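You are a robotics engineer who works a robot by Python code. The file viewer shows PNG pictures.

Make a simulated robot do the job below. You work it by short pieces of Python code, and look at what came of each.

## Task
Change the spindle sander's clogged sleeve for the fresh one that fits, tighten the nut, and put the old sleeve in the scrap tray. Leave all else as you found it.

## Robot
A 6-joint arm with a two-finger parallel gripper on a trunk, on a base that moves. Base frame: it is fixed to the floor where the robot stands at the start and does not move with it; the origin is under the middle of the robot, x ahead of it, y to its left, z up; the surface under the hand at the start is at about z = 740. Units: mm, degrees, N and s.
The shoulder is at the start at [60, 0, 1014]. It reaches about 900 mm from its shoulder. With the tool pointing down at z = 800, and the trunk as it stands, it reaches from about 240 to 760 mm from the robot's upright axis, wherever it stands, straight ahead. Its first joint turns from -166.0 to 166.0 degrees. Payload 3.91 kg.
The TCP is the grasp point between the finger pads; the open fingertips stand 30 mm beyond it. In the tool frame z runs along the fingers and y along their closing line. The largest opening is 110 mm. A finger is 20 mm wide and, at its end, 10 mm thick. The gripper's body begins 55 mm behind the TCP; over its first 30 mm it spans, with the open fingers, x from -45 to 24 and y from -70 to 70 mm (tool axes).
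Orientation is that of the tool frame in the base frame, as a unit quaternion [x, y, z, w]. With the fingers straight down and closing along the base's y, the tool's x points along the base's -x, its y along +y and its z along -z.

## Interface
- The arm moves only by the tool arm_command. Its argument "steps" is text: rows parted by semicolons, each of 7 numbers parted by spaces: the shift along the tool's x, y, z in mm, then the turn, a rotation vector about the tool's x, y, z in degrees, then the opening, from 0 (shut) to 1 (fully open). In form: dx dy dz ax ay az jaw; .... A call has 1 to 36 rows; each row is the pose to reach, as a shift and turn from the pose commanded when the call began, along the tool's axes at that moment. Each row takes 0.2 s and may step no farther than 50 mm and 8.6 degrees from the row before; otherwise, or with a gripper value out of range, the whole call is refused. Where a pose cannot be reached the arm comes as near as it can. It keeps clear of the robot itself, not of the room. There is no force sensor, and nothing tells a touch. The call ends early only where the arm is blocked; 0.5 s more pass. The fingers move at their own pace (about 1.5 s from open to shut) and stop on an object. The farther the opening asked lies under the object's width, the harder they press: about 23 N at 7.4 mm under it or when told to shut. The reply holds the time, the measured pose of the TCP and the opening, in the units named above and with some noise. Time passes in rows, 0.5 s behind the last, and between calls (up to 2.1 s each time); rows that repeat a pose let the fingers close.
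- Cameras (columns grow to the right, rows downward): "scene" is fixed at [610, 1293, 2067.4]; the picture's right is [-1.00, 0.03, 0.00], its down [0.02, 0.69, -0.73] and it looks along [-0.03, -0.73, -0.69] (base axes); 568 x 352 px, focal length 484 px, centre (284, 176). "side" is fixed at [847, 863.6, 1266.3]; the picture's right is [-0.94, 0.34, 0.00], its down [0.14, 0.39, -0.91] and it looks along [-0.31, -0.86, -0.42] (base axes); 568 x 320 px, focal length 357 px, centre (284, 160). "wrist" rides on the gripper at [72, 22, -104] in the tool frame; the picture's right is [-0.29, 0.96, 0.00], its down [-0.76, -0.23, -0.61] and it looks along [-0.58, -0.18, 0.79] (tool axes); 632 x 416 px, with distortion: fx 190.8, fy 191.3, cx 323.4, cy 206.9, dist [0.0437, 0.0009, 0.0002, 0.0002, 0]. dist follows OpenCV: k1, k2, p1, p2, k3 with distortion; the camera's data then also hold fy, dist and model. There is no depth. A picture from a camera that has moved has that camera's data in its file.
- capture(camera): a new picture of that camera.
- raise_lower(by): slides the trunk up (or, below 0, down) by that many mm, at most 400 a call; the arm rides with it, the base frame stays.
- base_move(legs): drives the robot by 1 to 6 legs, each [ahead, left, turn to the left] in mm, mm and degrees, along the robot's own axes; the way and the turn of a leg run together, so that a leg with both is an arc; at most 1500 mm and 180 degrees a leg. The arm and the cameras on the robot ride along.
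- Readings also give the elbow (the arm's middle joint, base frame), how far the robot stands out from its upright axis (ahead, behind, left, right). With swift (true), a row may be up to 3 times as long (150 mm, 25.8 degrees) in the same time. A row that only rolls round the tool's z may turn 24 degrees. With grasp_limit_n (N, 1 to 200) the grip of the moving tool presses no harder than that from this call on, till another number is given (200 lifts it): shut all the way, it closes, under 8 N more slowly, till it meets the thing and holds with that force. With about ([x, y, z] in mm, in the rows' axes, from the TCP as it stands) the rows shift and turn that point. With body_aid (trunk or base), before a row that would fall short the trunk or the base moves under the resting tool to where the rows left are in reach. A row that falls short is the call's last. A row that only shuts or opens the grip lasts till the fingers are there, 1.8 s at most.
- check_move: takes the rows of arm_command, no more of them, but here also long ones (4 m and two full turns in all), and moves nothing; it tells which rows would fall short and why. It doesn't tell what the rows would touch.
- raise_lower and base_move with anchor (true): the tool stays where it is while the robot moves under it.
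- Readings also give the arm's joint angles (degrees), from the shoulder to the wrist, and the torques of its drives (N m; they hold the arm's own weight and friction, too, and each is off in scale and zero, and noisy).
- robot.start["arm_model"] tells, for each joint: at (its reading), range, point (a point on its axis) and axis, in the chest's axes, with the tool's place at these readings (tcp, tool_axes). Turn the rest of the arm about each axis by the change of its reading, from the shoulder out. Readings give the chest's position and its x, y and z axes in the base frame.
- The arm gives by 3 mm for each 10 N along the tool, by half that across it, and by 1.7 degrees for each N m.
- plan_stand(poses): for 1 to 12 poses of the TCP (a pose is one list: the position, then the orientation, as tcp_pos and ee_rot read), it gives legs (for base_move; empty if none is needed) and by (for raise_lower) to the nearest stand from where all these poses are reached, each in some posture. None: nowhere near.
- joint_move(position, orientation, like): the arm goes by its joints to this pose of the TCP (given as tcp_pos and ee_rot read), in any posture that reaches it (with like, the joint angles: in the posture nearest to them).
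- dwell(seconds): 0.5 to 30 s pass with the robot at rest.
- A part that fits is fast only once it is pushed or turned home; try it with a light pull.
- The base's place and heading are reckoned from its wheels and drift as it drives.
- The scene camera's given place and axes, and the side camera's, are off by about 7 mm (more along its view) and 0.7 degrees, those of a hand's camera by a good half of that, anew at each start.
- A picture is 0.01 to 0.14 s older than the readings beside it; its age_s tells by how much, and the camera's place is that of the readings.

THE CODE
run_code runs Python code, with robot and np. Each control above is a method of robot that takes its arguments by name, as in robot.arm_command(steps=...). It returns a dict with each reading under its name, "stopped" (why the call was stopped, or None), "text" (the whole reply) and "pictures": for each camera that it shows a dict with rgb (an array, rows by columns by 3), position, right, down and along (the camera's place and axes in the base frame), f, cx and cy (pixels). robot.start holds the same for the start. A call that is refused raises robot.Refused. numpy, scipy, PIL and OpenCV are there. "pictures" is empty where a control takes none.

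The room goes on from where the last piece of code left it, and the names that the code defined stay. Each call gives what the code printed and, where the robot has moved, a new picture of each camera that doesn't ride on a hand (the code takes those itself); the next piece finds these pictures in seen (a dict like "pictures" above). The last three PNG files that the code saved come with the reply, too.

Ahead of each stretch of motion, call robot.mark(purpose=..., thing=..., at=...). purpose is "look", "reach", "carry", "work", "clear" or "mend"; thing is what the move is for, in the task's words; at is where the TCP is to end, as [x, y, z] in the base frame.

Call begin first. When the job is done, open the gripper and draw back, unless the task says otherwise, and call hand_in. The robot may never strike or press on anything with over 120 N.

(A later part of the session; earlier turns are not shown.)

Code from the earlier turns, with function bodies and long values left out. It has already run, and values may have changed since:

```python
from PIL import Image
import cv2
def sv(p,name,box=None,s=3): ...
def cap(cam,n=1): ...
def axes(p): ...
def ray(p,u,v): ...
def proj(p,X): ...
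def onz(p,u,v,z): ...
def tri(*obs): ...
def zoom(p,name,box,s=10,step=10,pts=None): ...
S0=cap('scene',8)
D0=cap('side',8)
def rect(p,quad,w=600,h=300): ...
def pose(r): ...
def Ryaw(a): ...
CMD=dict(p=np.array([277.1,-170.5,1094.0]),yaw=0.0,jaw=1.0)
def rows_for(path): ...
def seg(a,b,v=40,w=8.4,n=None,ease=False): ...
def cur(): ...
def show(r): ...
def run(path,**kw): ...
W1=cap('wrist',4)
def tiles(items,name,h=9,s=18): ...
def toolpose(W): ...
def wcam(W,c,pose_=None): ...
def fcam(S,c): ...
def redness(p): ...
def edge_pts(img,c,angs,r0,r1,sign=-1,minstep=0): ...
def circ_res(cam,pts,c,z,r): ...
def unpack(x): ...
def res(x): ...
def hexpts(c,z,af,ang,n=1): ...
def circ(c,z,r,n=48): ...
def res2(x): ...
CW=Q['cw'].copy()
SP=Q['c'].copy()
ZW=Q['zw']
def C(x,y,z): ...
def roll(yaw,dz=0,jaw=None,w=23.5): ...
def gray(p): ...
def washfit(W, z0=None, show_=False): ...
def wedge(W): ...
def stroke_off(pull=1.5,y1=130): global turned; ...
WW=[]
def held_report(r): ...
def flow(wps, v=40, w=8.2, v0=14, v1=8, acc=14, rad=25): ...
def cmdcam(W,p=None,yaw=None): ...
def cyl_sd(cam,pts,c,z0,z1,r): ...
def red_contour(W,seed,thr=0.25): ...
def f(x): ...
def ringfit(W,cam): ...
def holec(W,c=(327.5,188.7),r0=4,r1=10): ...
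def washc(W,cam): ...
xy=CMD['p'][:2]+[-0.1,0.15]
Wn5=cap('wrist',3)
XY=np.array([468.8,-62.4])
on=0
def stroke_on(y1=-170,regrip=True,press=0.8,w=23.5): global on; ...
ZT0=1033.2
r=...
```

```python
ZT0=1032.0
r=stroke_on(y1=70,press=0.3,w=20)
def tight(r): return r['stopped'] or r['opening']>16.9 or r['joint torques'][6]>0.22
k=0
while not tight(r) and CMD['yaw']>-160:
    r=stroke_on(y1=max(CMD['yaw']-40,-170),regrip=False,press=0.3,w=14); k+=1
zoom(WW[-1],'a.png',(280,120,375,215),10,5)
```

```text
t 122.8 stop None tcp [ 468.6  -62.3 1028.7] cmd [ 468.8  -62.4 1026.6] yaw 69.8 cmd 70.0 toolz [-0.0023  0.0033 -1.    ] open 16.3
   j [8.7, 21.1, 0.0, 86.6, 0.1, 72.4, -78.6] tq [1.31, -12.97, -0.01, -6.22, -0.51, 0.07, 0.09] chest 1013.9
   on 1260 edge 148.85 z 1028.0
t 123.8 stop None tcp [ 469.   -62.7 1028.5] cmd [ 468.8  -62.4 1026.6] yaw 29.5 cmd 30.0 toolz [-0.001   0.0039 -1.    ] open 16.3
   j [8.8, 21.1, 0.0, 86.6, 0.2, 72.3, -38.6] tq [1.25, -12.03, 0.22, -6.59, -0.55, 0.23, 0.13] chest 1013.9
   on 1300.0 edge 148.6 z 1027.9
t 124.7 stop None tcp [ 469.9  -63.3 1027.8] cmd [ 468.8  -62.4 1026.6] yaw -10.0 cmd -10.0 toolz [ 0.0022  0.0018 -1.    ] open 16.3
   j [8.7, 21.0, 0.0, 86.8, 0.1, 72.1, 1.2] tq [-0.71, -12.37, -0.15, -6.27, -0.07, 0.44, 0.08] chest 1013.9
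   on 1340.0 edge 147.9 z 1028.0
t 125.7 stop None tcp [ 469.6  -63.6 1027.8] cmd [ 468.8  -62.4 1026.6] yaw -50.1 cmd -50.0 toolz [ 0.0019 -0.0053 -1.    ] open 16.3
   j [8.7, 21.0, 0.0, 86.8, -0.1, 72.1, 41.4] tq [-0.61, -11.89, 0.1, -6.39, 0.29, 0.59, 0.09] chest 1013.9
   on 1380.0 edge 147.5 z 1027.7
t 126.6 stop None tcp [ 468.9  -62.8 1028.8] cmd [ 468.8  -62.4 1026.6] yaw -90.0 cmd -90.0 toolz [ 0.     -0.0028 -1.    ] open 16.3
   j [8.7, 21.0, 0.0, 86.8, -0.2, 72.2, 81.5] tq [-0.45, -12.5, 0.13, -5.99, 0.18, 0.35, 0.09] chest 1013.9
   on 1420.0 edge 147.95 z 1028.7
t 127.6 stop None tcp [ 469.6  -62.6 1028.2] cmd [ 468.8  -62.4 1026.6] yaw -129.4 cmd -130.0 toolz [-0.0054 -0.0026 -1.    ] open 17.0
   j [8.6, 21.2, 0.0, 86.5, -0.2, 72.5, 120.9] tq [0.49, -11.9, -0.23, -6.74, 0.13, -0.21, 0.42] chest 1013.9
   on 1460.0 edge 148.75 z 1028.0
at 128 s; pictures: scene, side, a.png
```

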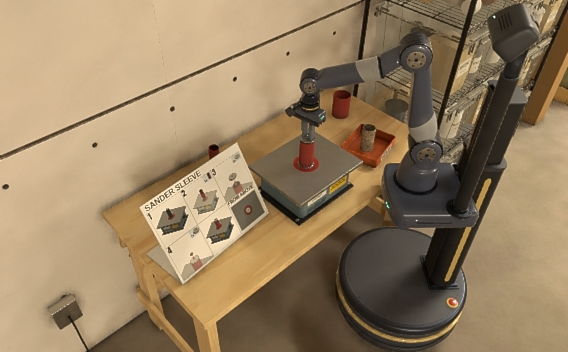

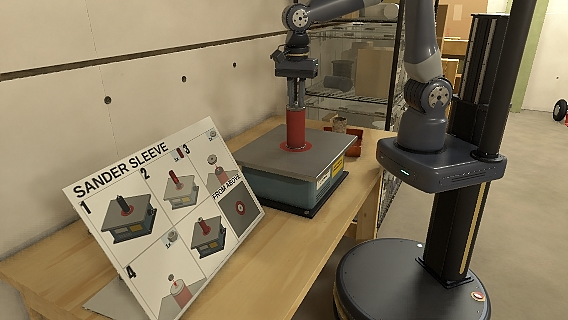

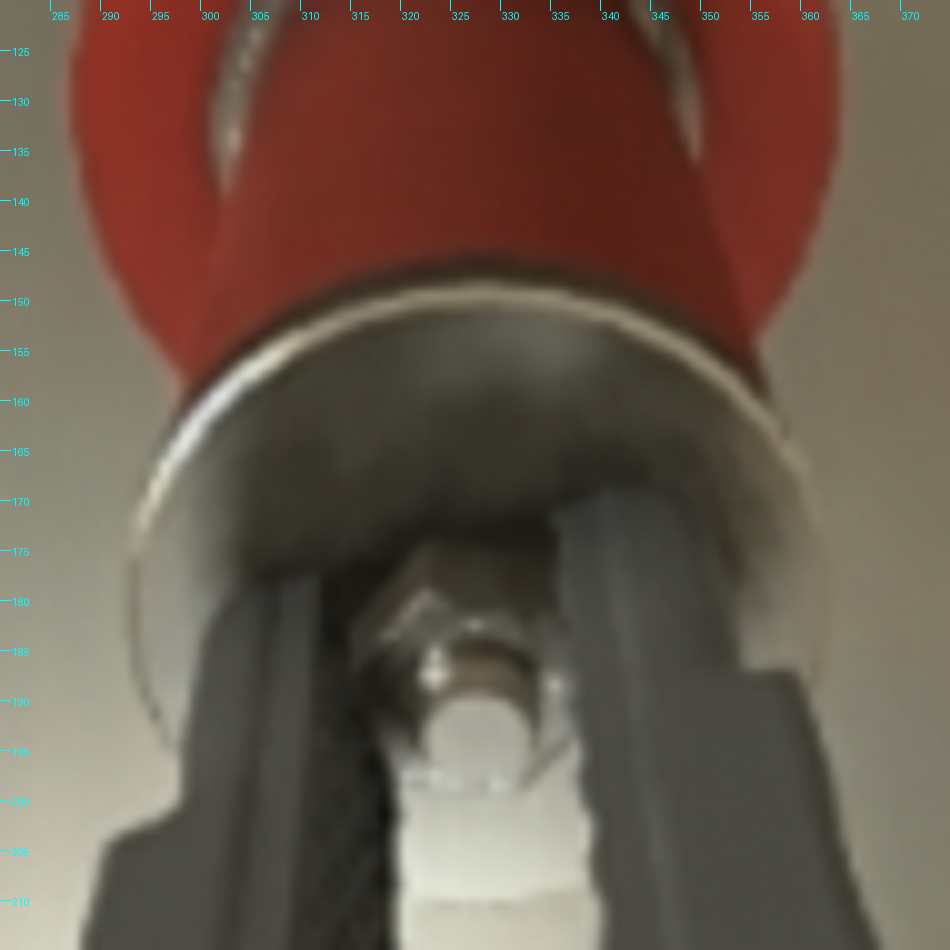

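```python
r=stroke_on(y1=-142,regrip=False,press=0.3,w=4)
zoom(WW[-1],'a.png',(300,160,355,210),18,5); zoom(WW[-2],'b.png',(300,160,355,210),18,5)
```

```text
t 128.5 stop None tcp [ 469.5  -62.6 1028.2] cmd [ 468.8  -62.4 1026.6] yaw -141.4 cmd -142.0 toolz [ 4.4e-03 -6.0e-04 -1.0e+00] open 18.1
   j [8.8, 20.9, 0.0, 87.0, 0.2, 72.0, 132.6] tq [0.54, -11.83, -0.08, -6.26, 0.25, 0.36, 0.29] chest 1013.9
   on 1472.0 edge 148.65 z 1028.6
at 128 s; pictures: scene, side, a.png, b.png
```

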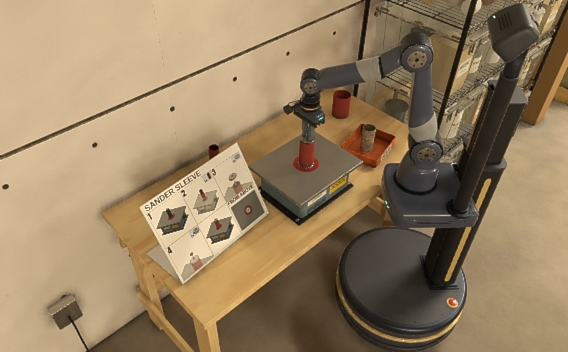

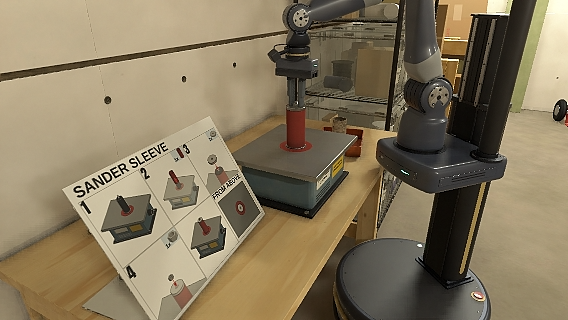

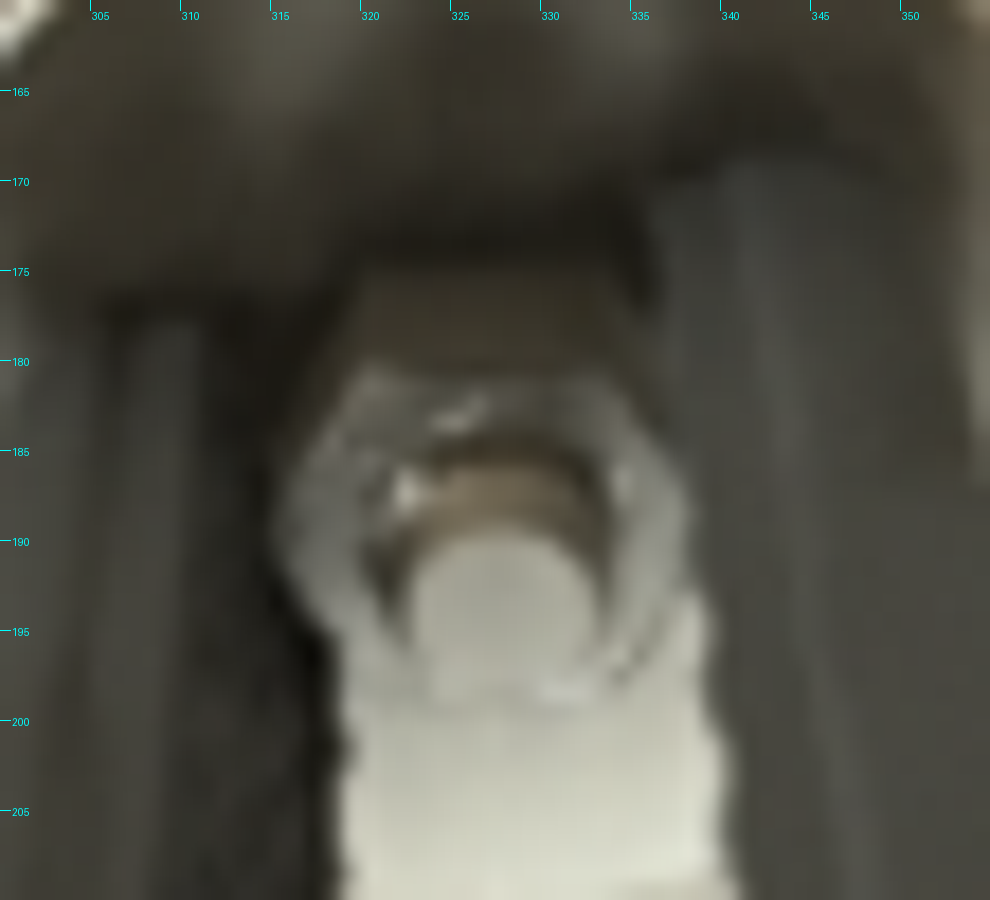

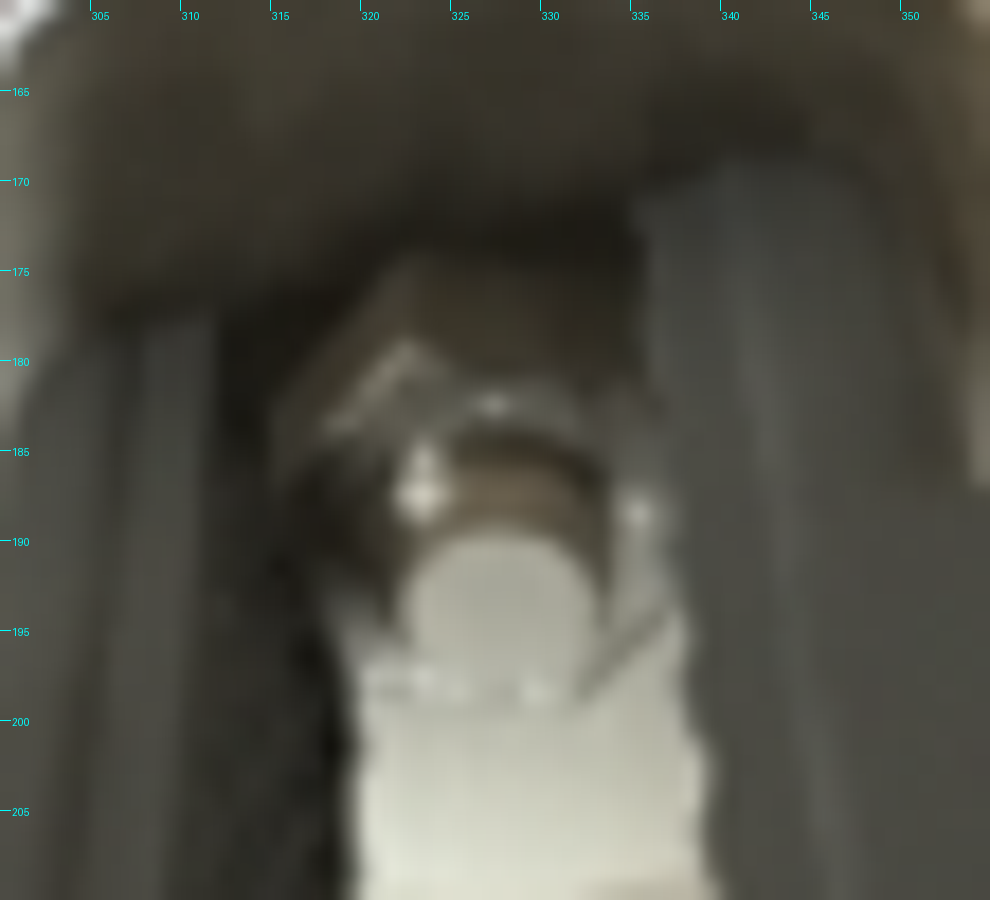

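```python
robot.mark(purpose='clear',thing='nut',at=[440,-80,1150])
p_=CMD['p'].copy(); y_=CMD['yaw']
path=[(p_,y_,0.28)]
CMD['jaw']=0.28
path+=flow([(p_+[0,0,55],y_,0.6),(np.r_[440,-80,1150],y_,1.0)],v0=10,v1=12,rad=25)
r=run(path)
We=cap('wrist',4); We['cmd']=cur(); ce=cmdcam(We)
sv(We,'a.png',None,2.2)
Se=cap('scene',6); De=cap('side',8)
def crop(p,box,s): im=Image.fromarray(p['rgb']).crop(box); return np.array(im.resize((im.width*s,im.height*s),Image.BICUBIC))
Image.fromarray(np.hstack([crop(D0,(275,92,320,157),14),crop(De,(275,92,320,157),14)])).save('b.png')
Image.fromarray(np.vstack([crop(S0,(130,80,420,290),4),crop(Se,(130,80,420,290),4)])).save('c.png')
```

```text
t 130.5 stop None tcp [ 439.7  -82.4 1149.5] cmd [ 440.  -80. 1150.] yaw -141.8 cmd -142.0 toolz [-0.0025  0.0012 -1.    ] open 110.0
   j [12.0, 12.9, 0.0, 75.4, 0.1, 91.9, 129.9] tq [0.36, -10.21, -0.09, -8.2, -0.1, 0.08, 0.01] chest 1013.9
at 130 s; pictures: scene, side, a.png, b.png, c.png
```

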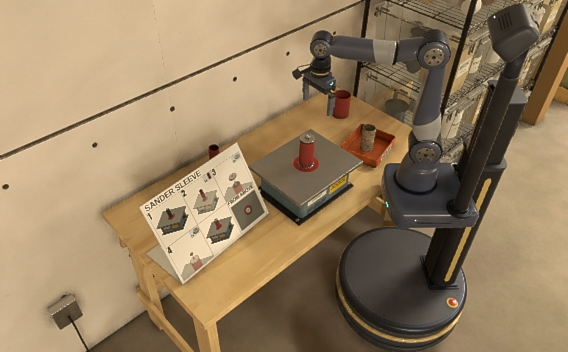

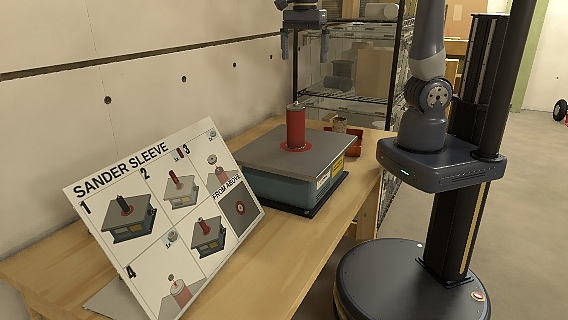

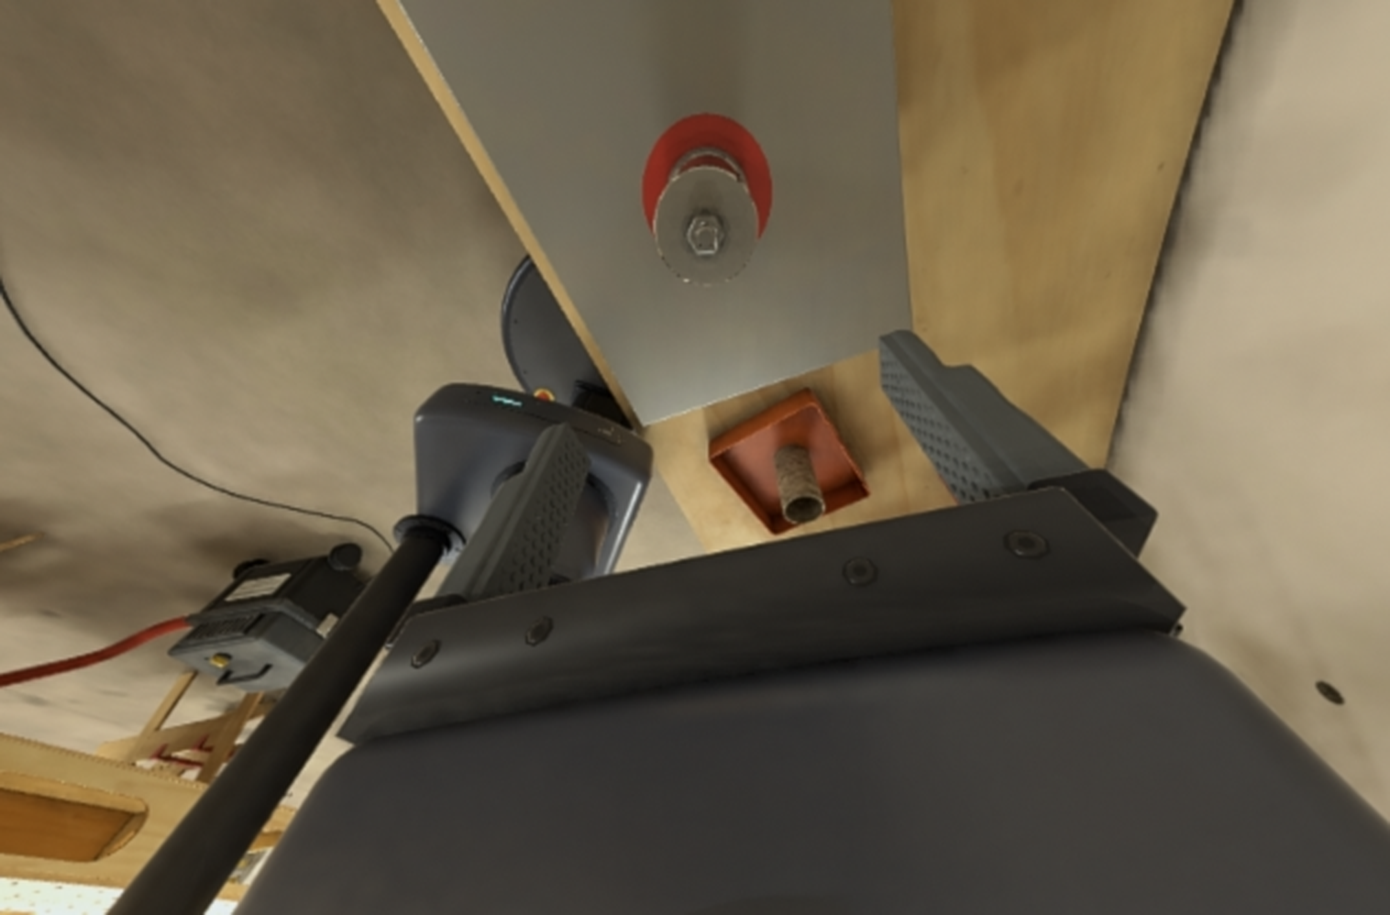

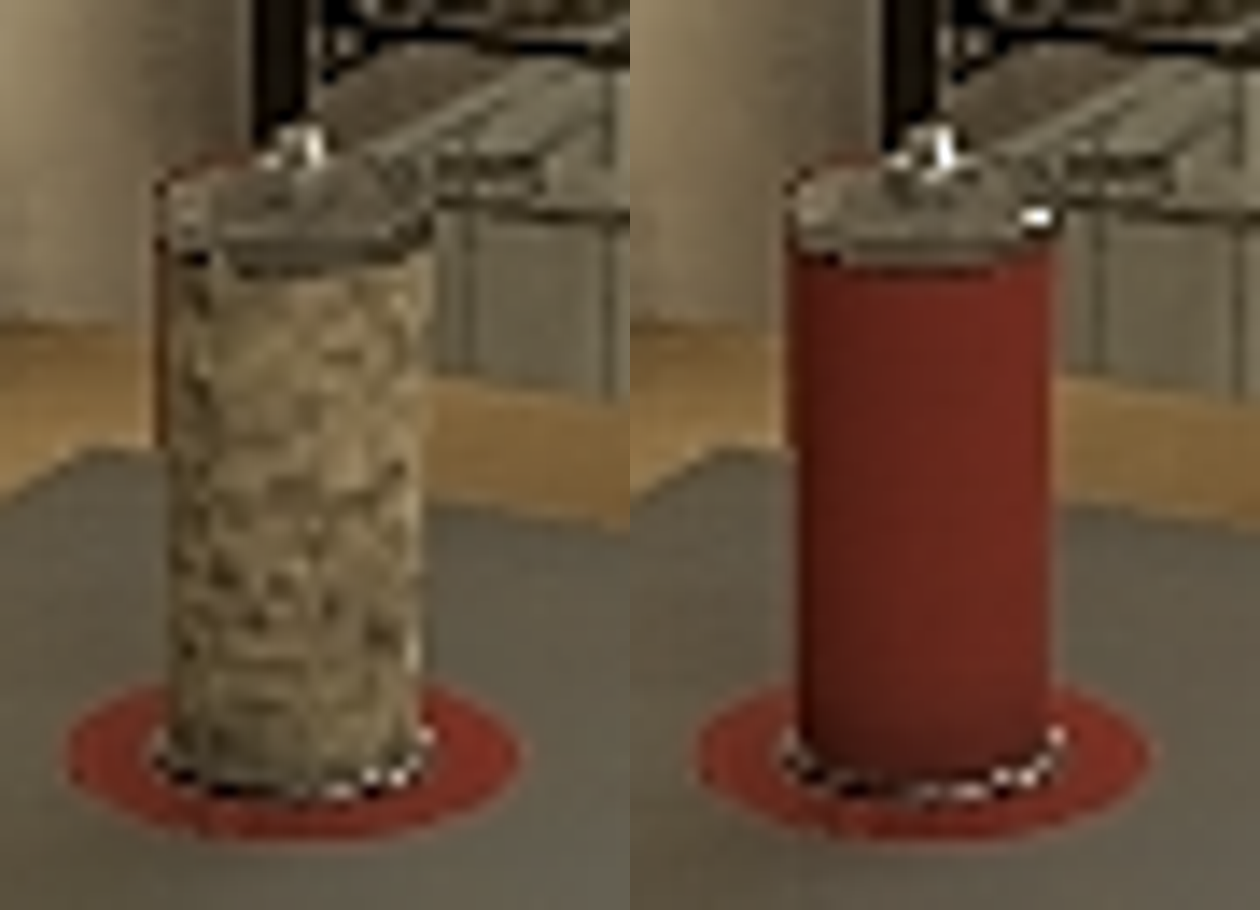

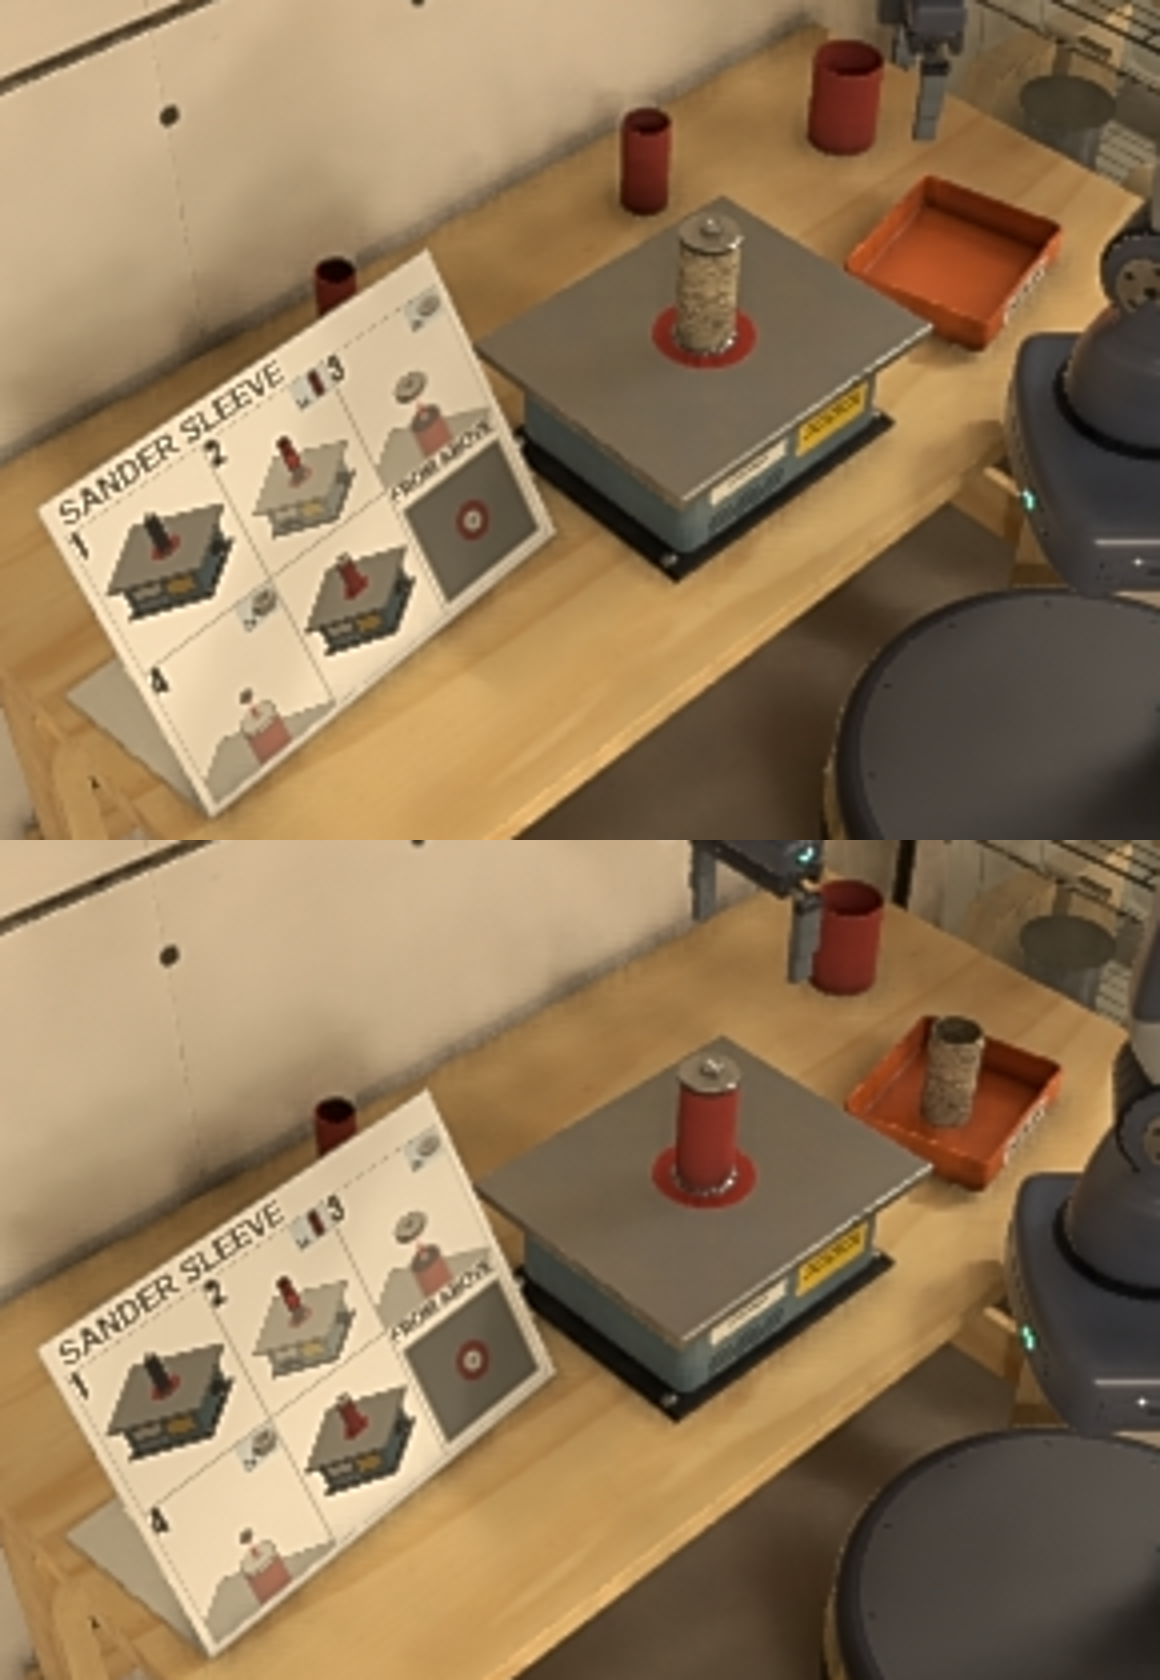

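```python
rc=ringfit(We,ce); print(rc)
g_=np.arange(-35,35,0.1); X,Y=np.meshgrid(g_,-g_)
def top(W,cam,c):
    uv=proj(cam,np.c_[X.ravel()+c[0],Y.ravel()+c[1],np.full(X.size,ZW+8.4)])
    return cv2.remap(W['rgb'],(uv[:,0].reshape(X.shape)-.5).astype(np.float32),(uv[:,1].reshape(X.shape)-.5).astype(np.float32),cv2.INTER_CUBIC)
a=top(W1,wcam(W1,CW),SP); b=top(We,ce,rc)
for im,ang in((a,10),(b,55.5)):
    for k in range(6): cv2.circle(im,(int(350+125*np.cos(np.radians(ang+60*k))),int(350-125*np.sin(np.radians(ang+60*k)))),3,(0,255,0),-1)
Image.fromarray(np.hstack([a,b])).save('a.png')
```

```text
[469.99638702 -61.56691755]
at 130 s; pictures: a.png
```

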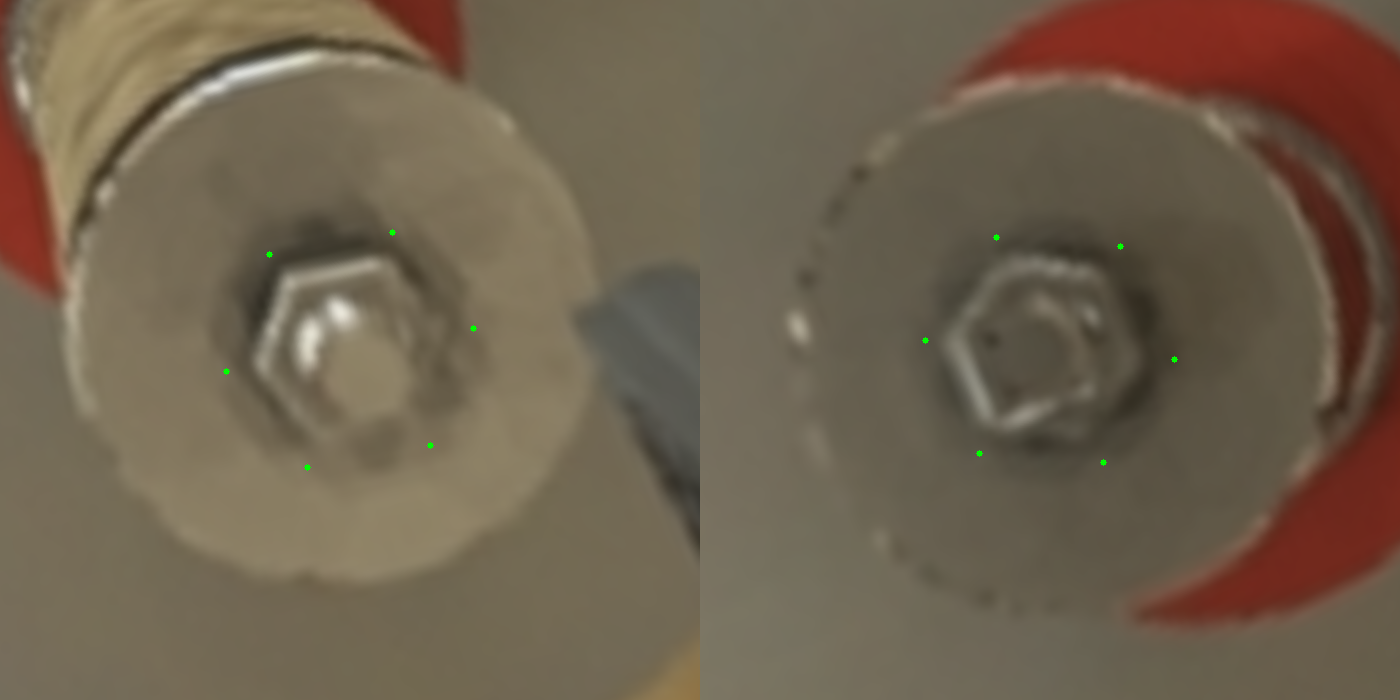

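Request:
hand_in()

```text
Handed in.
```

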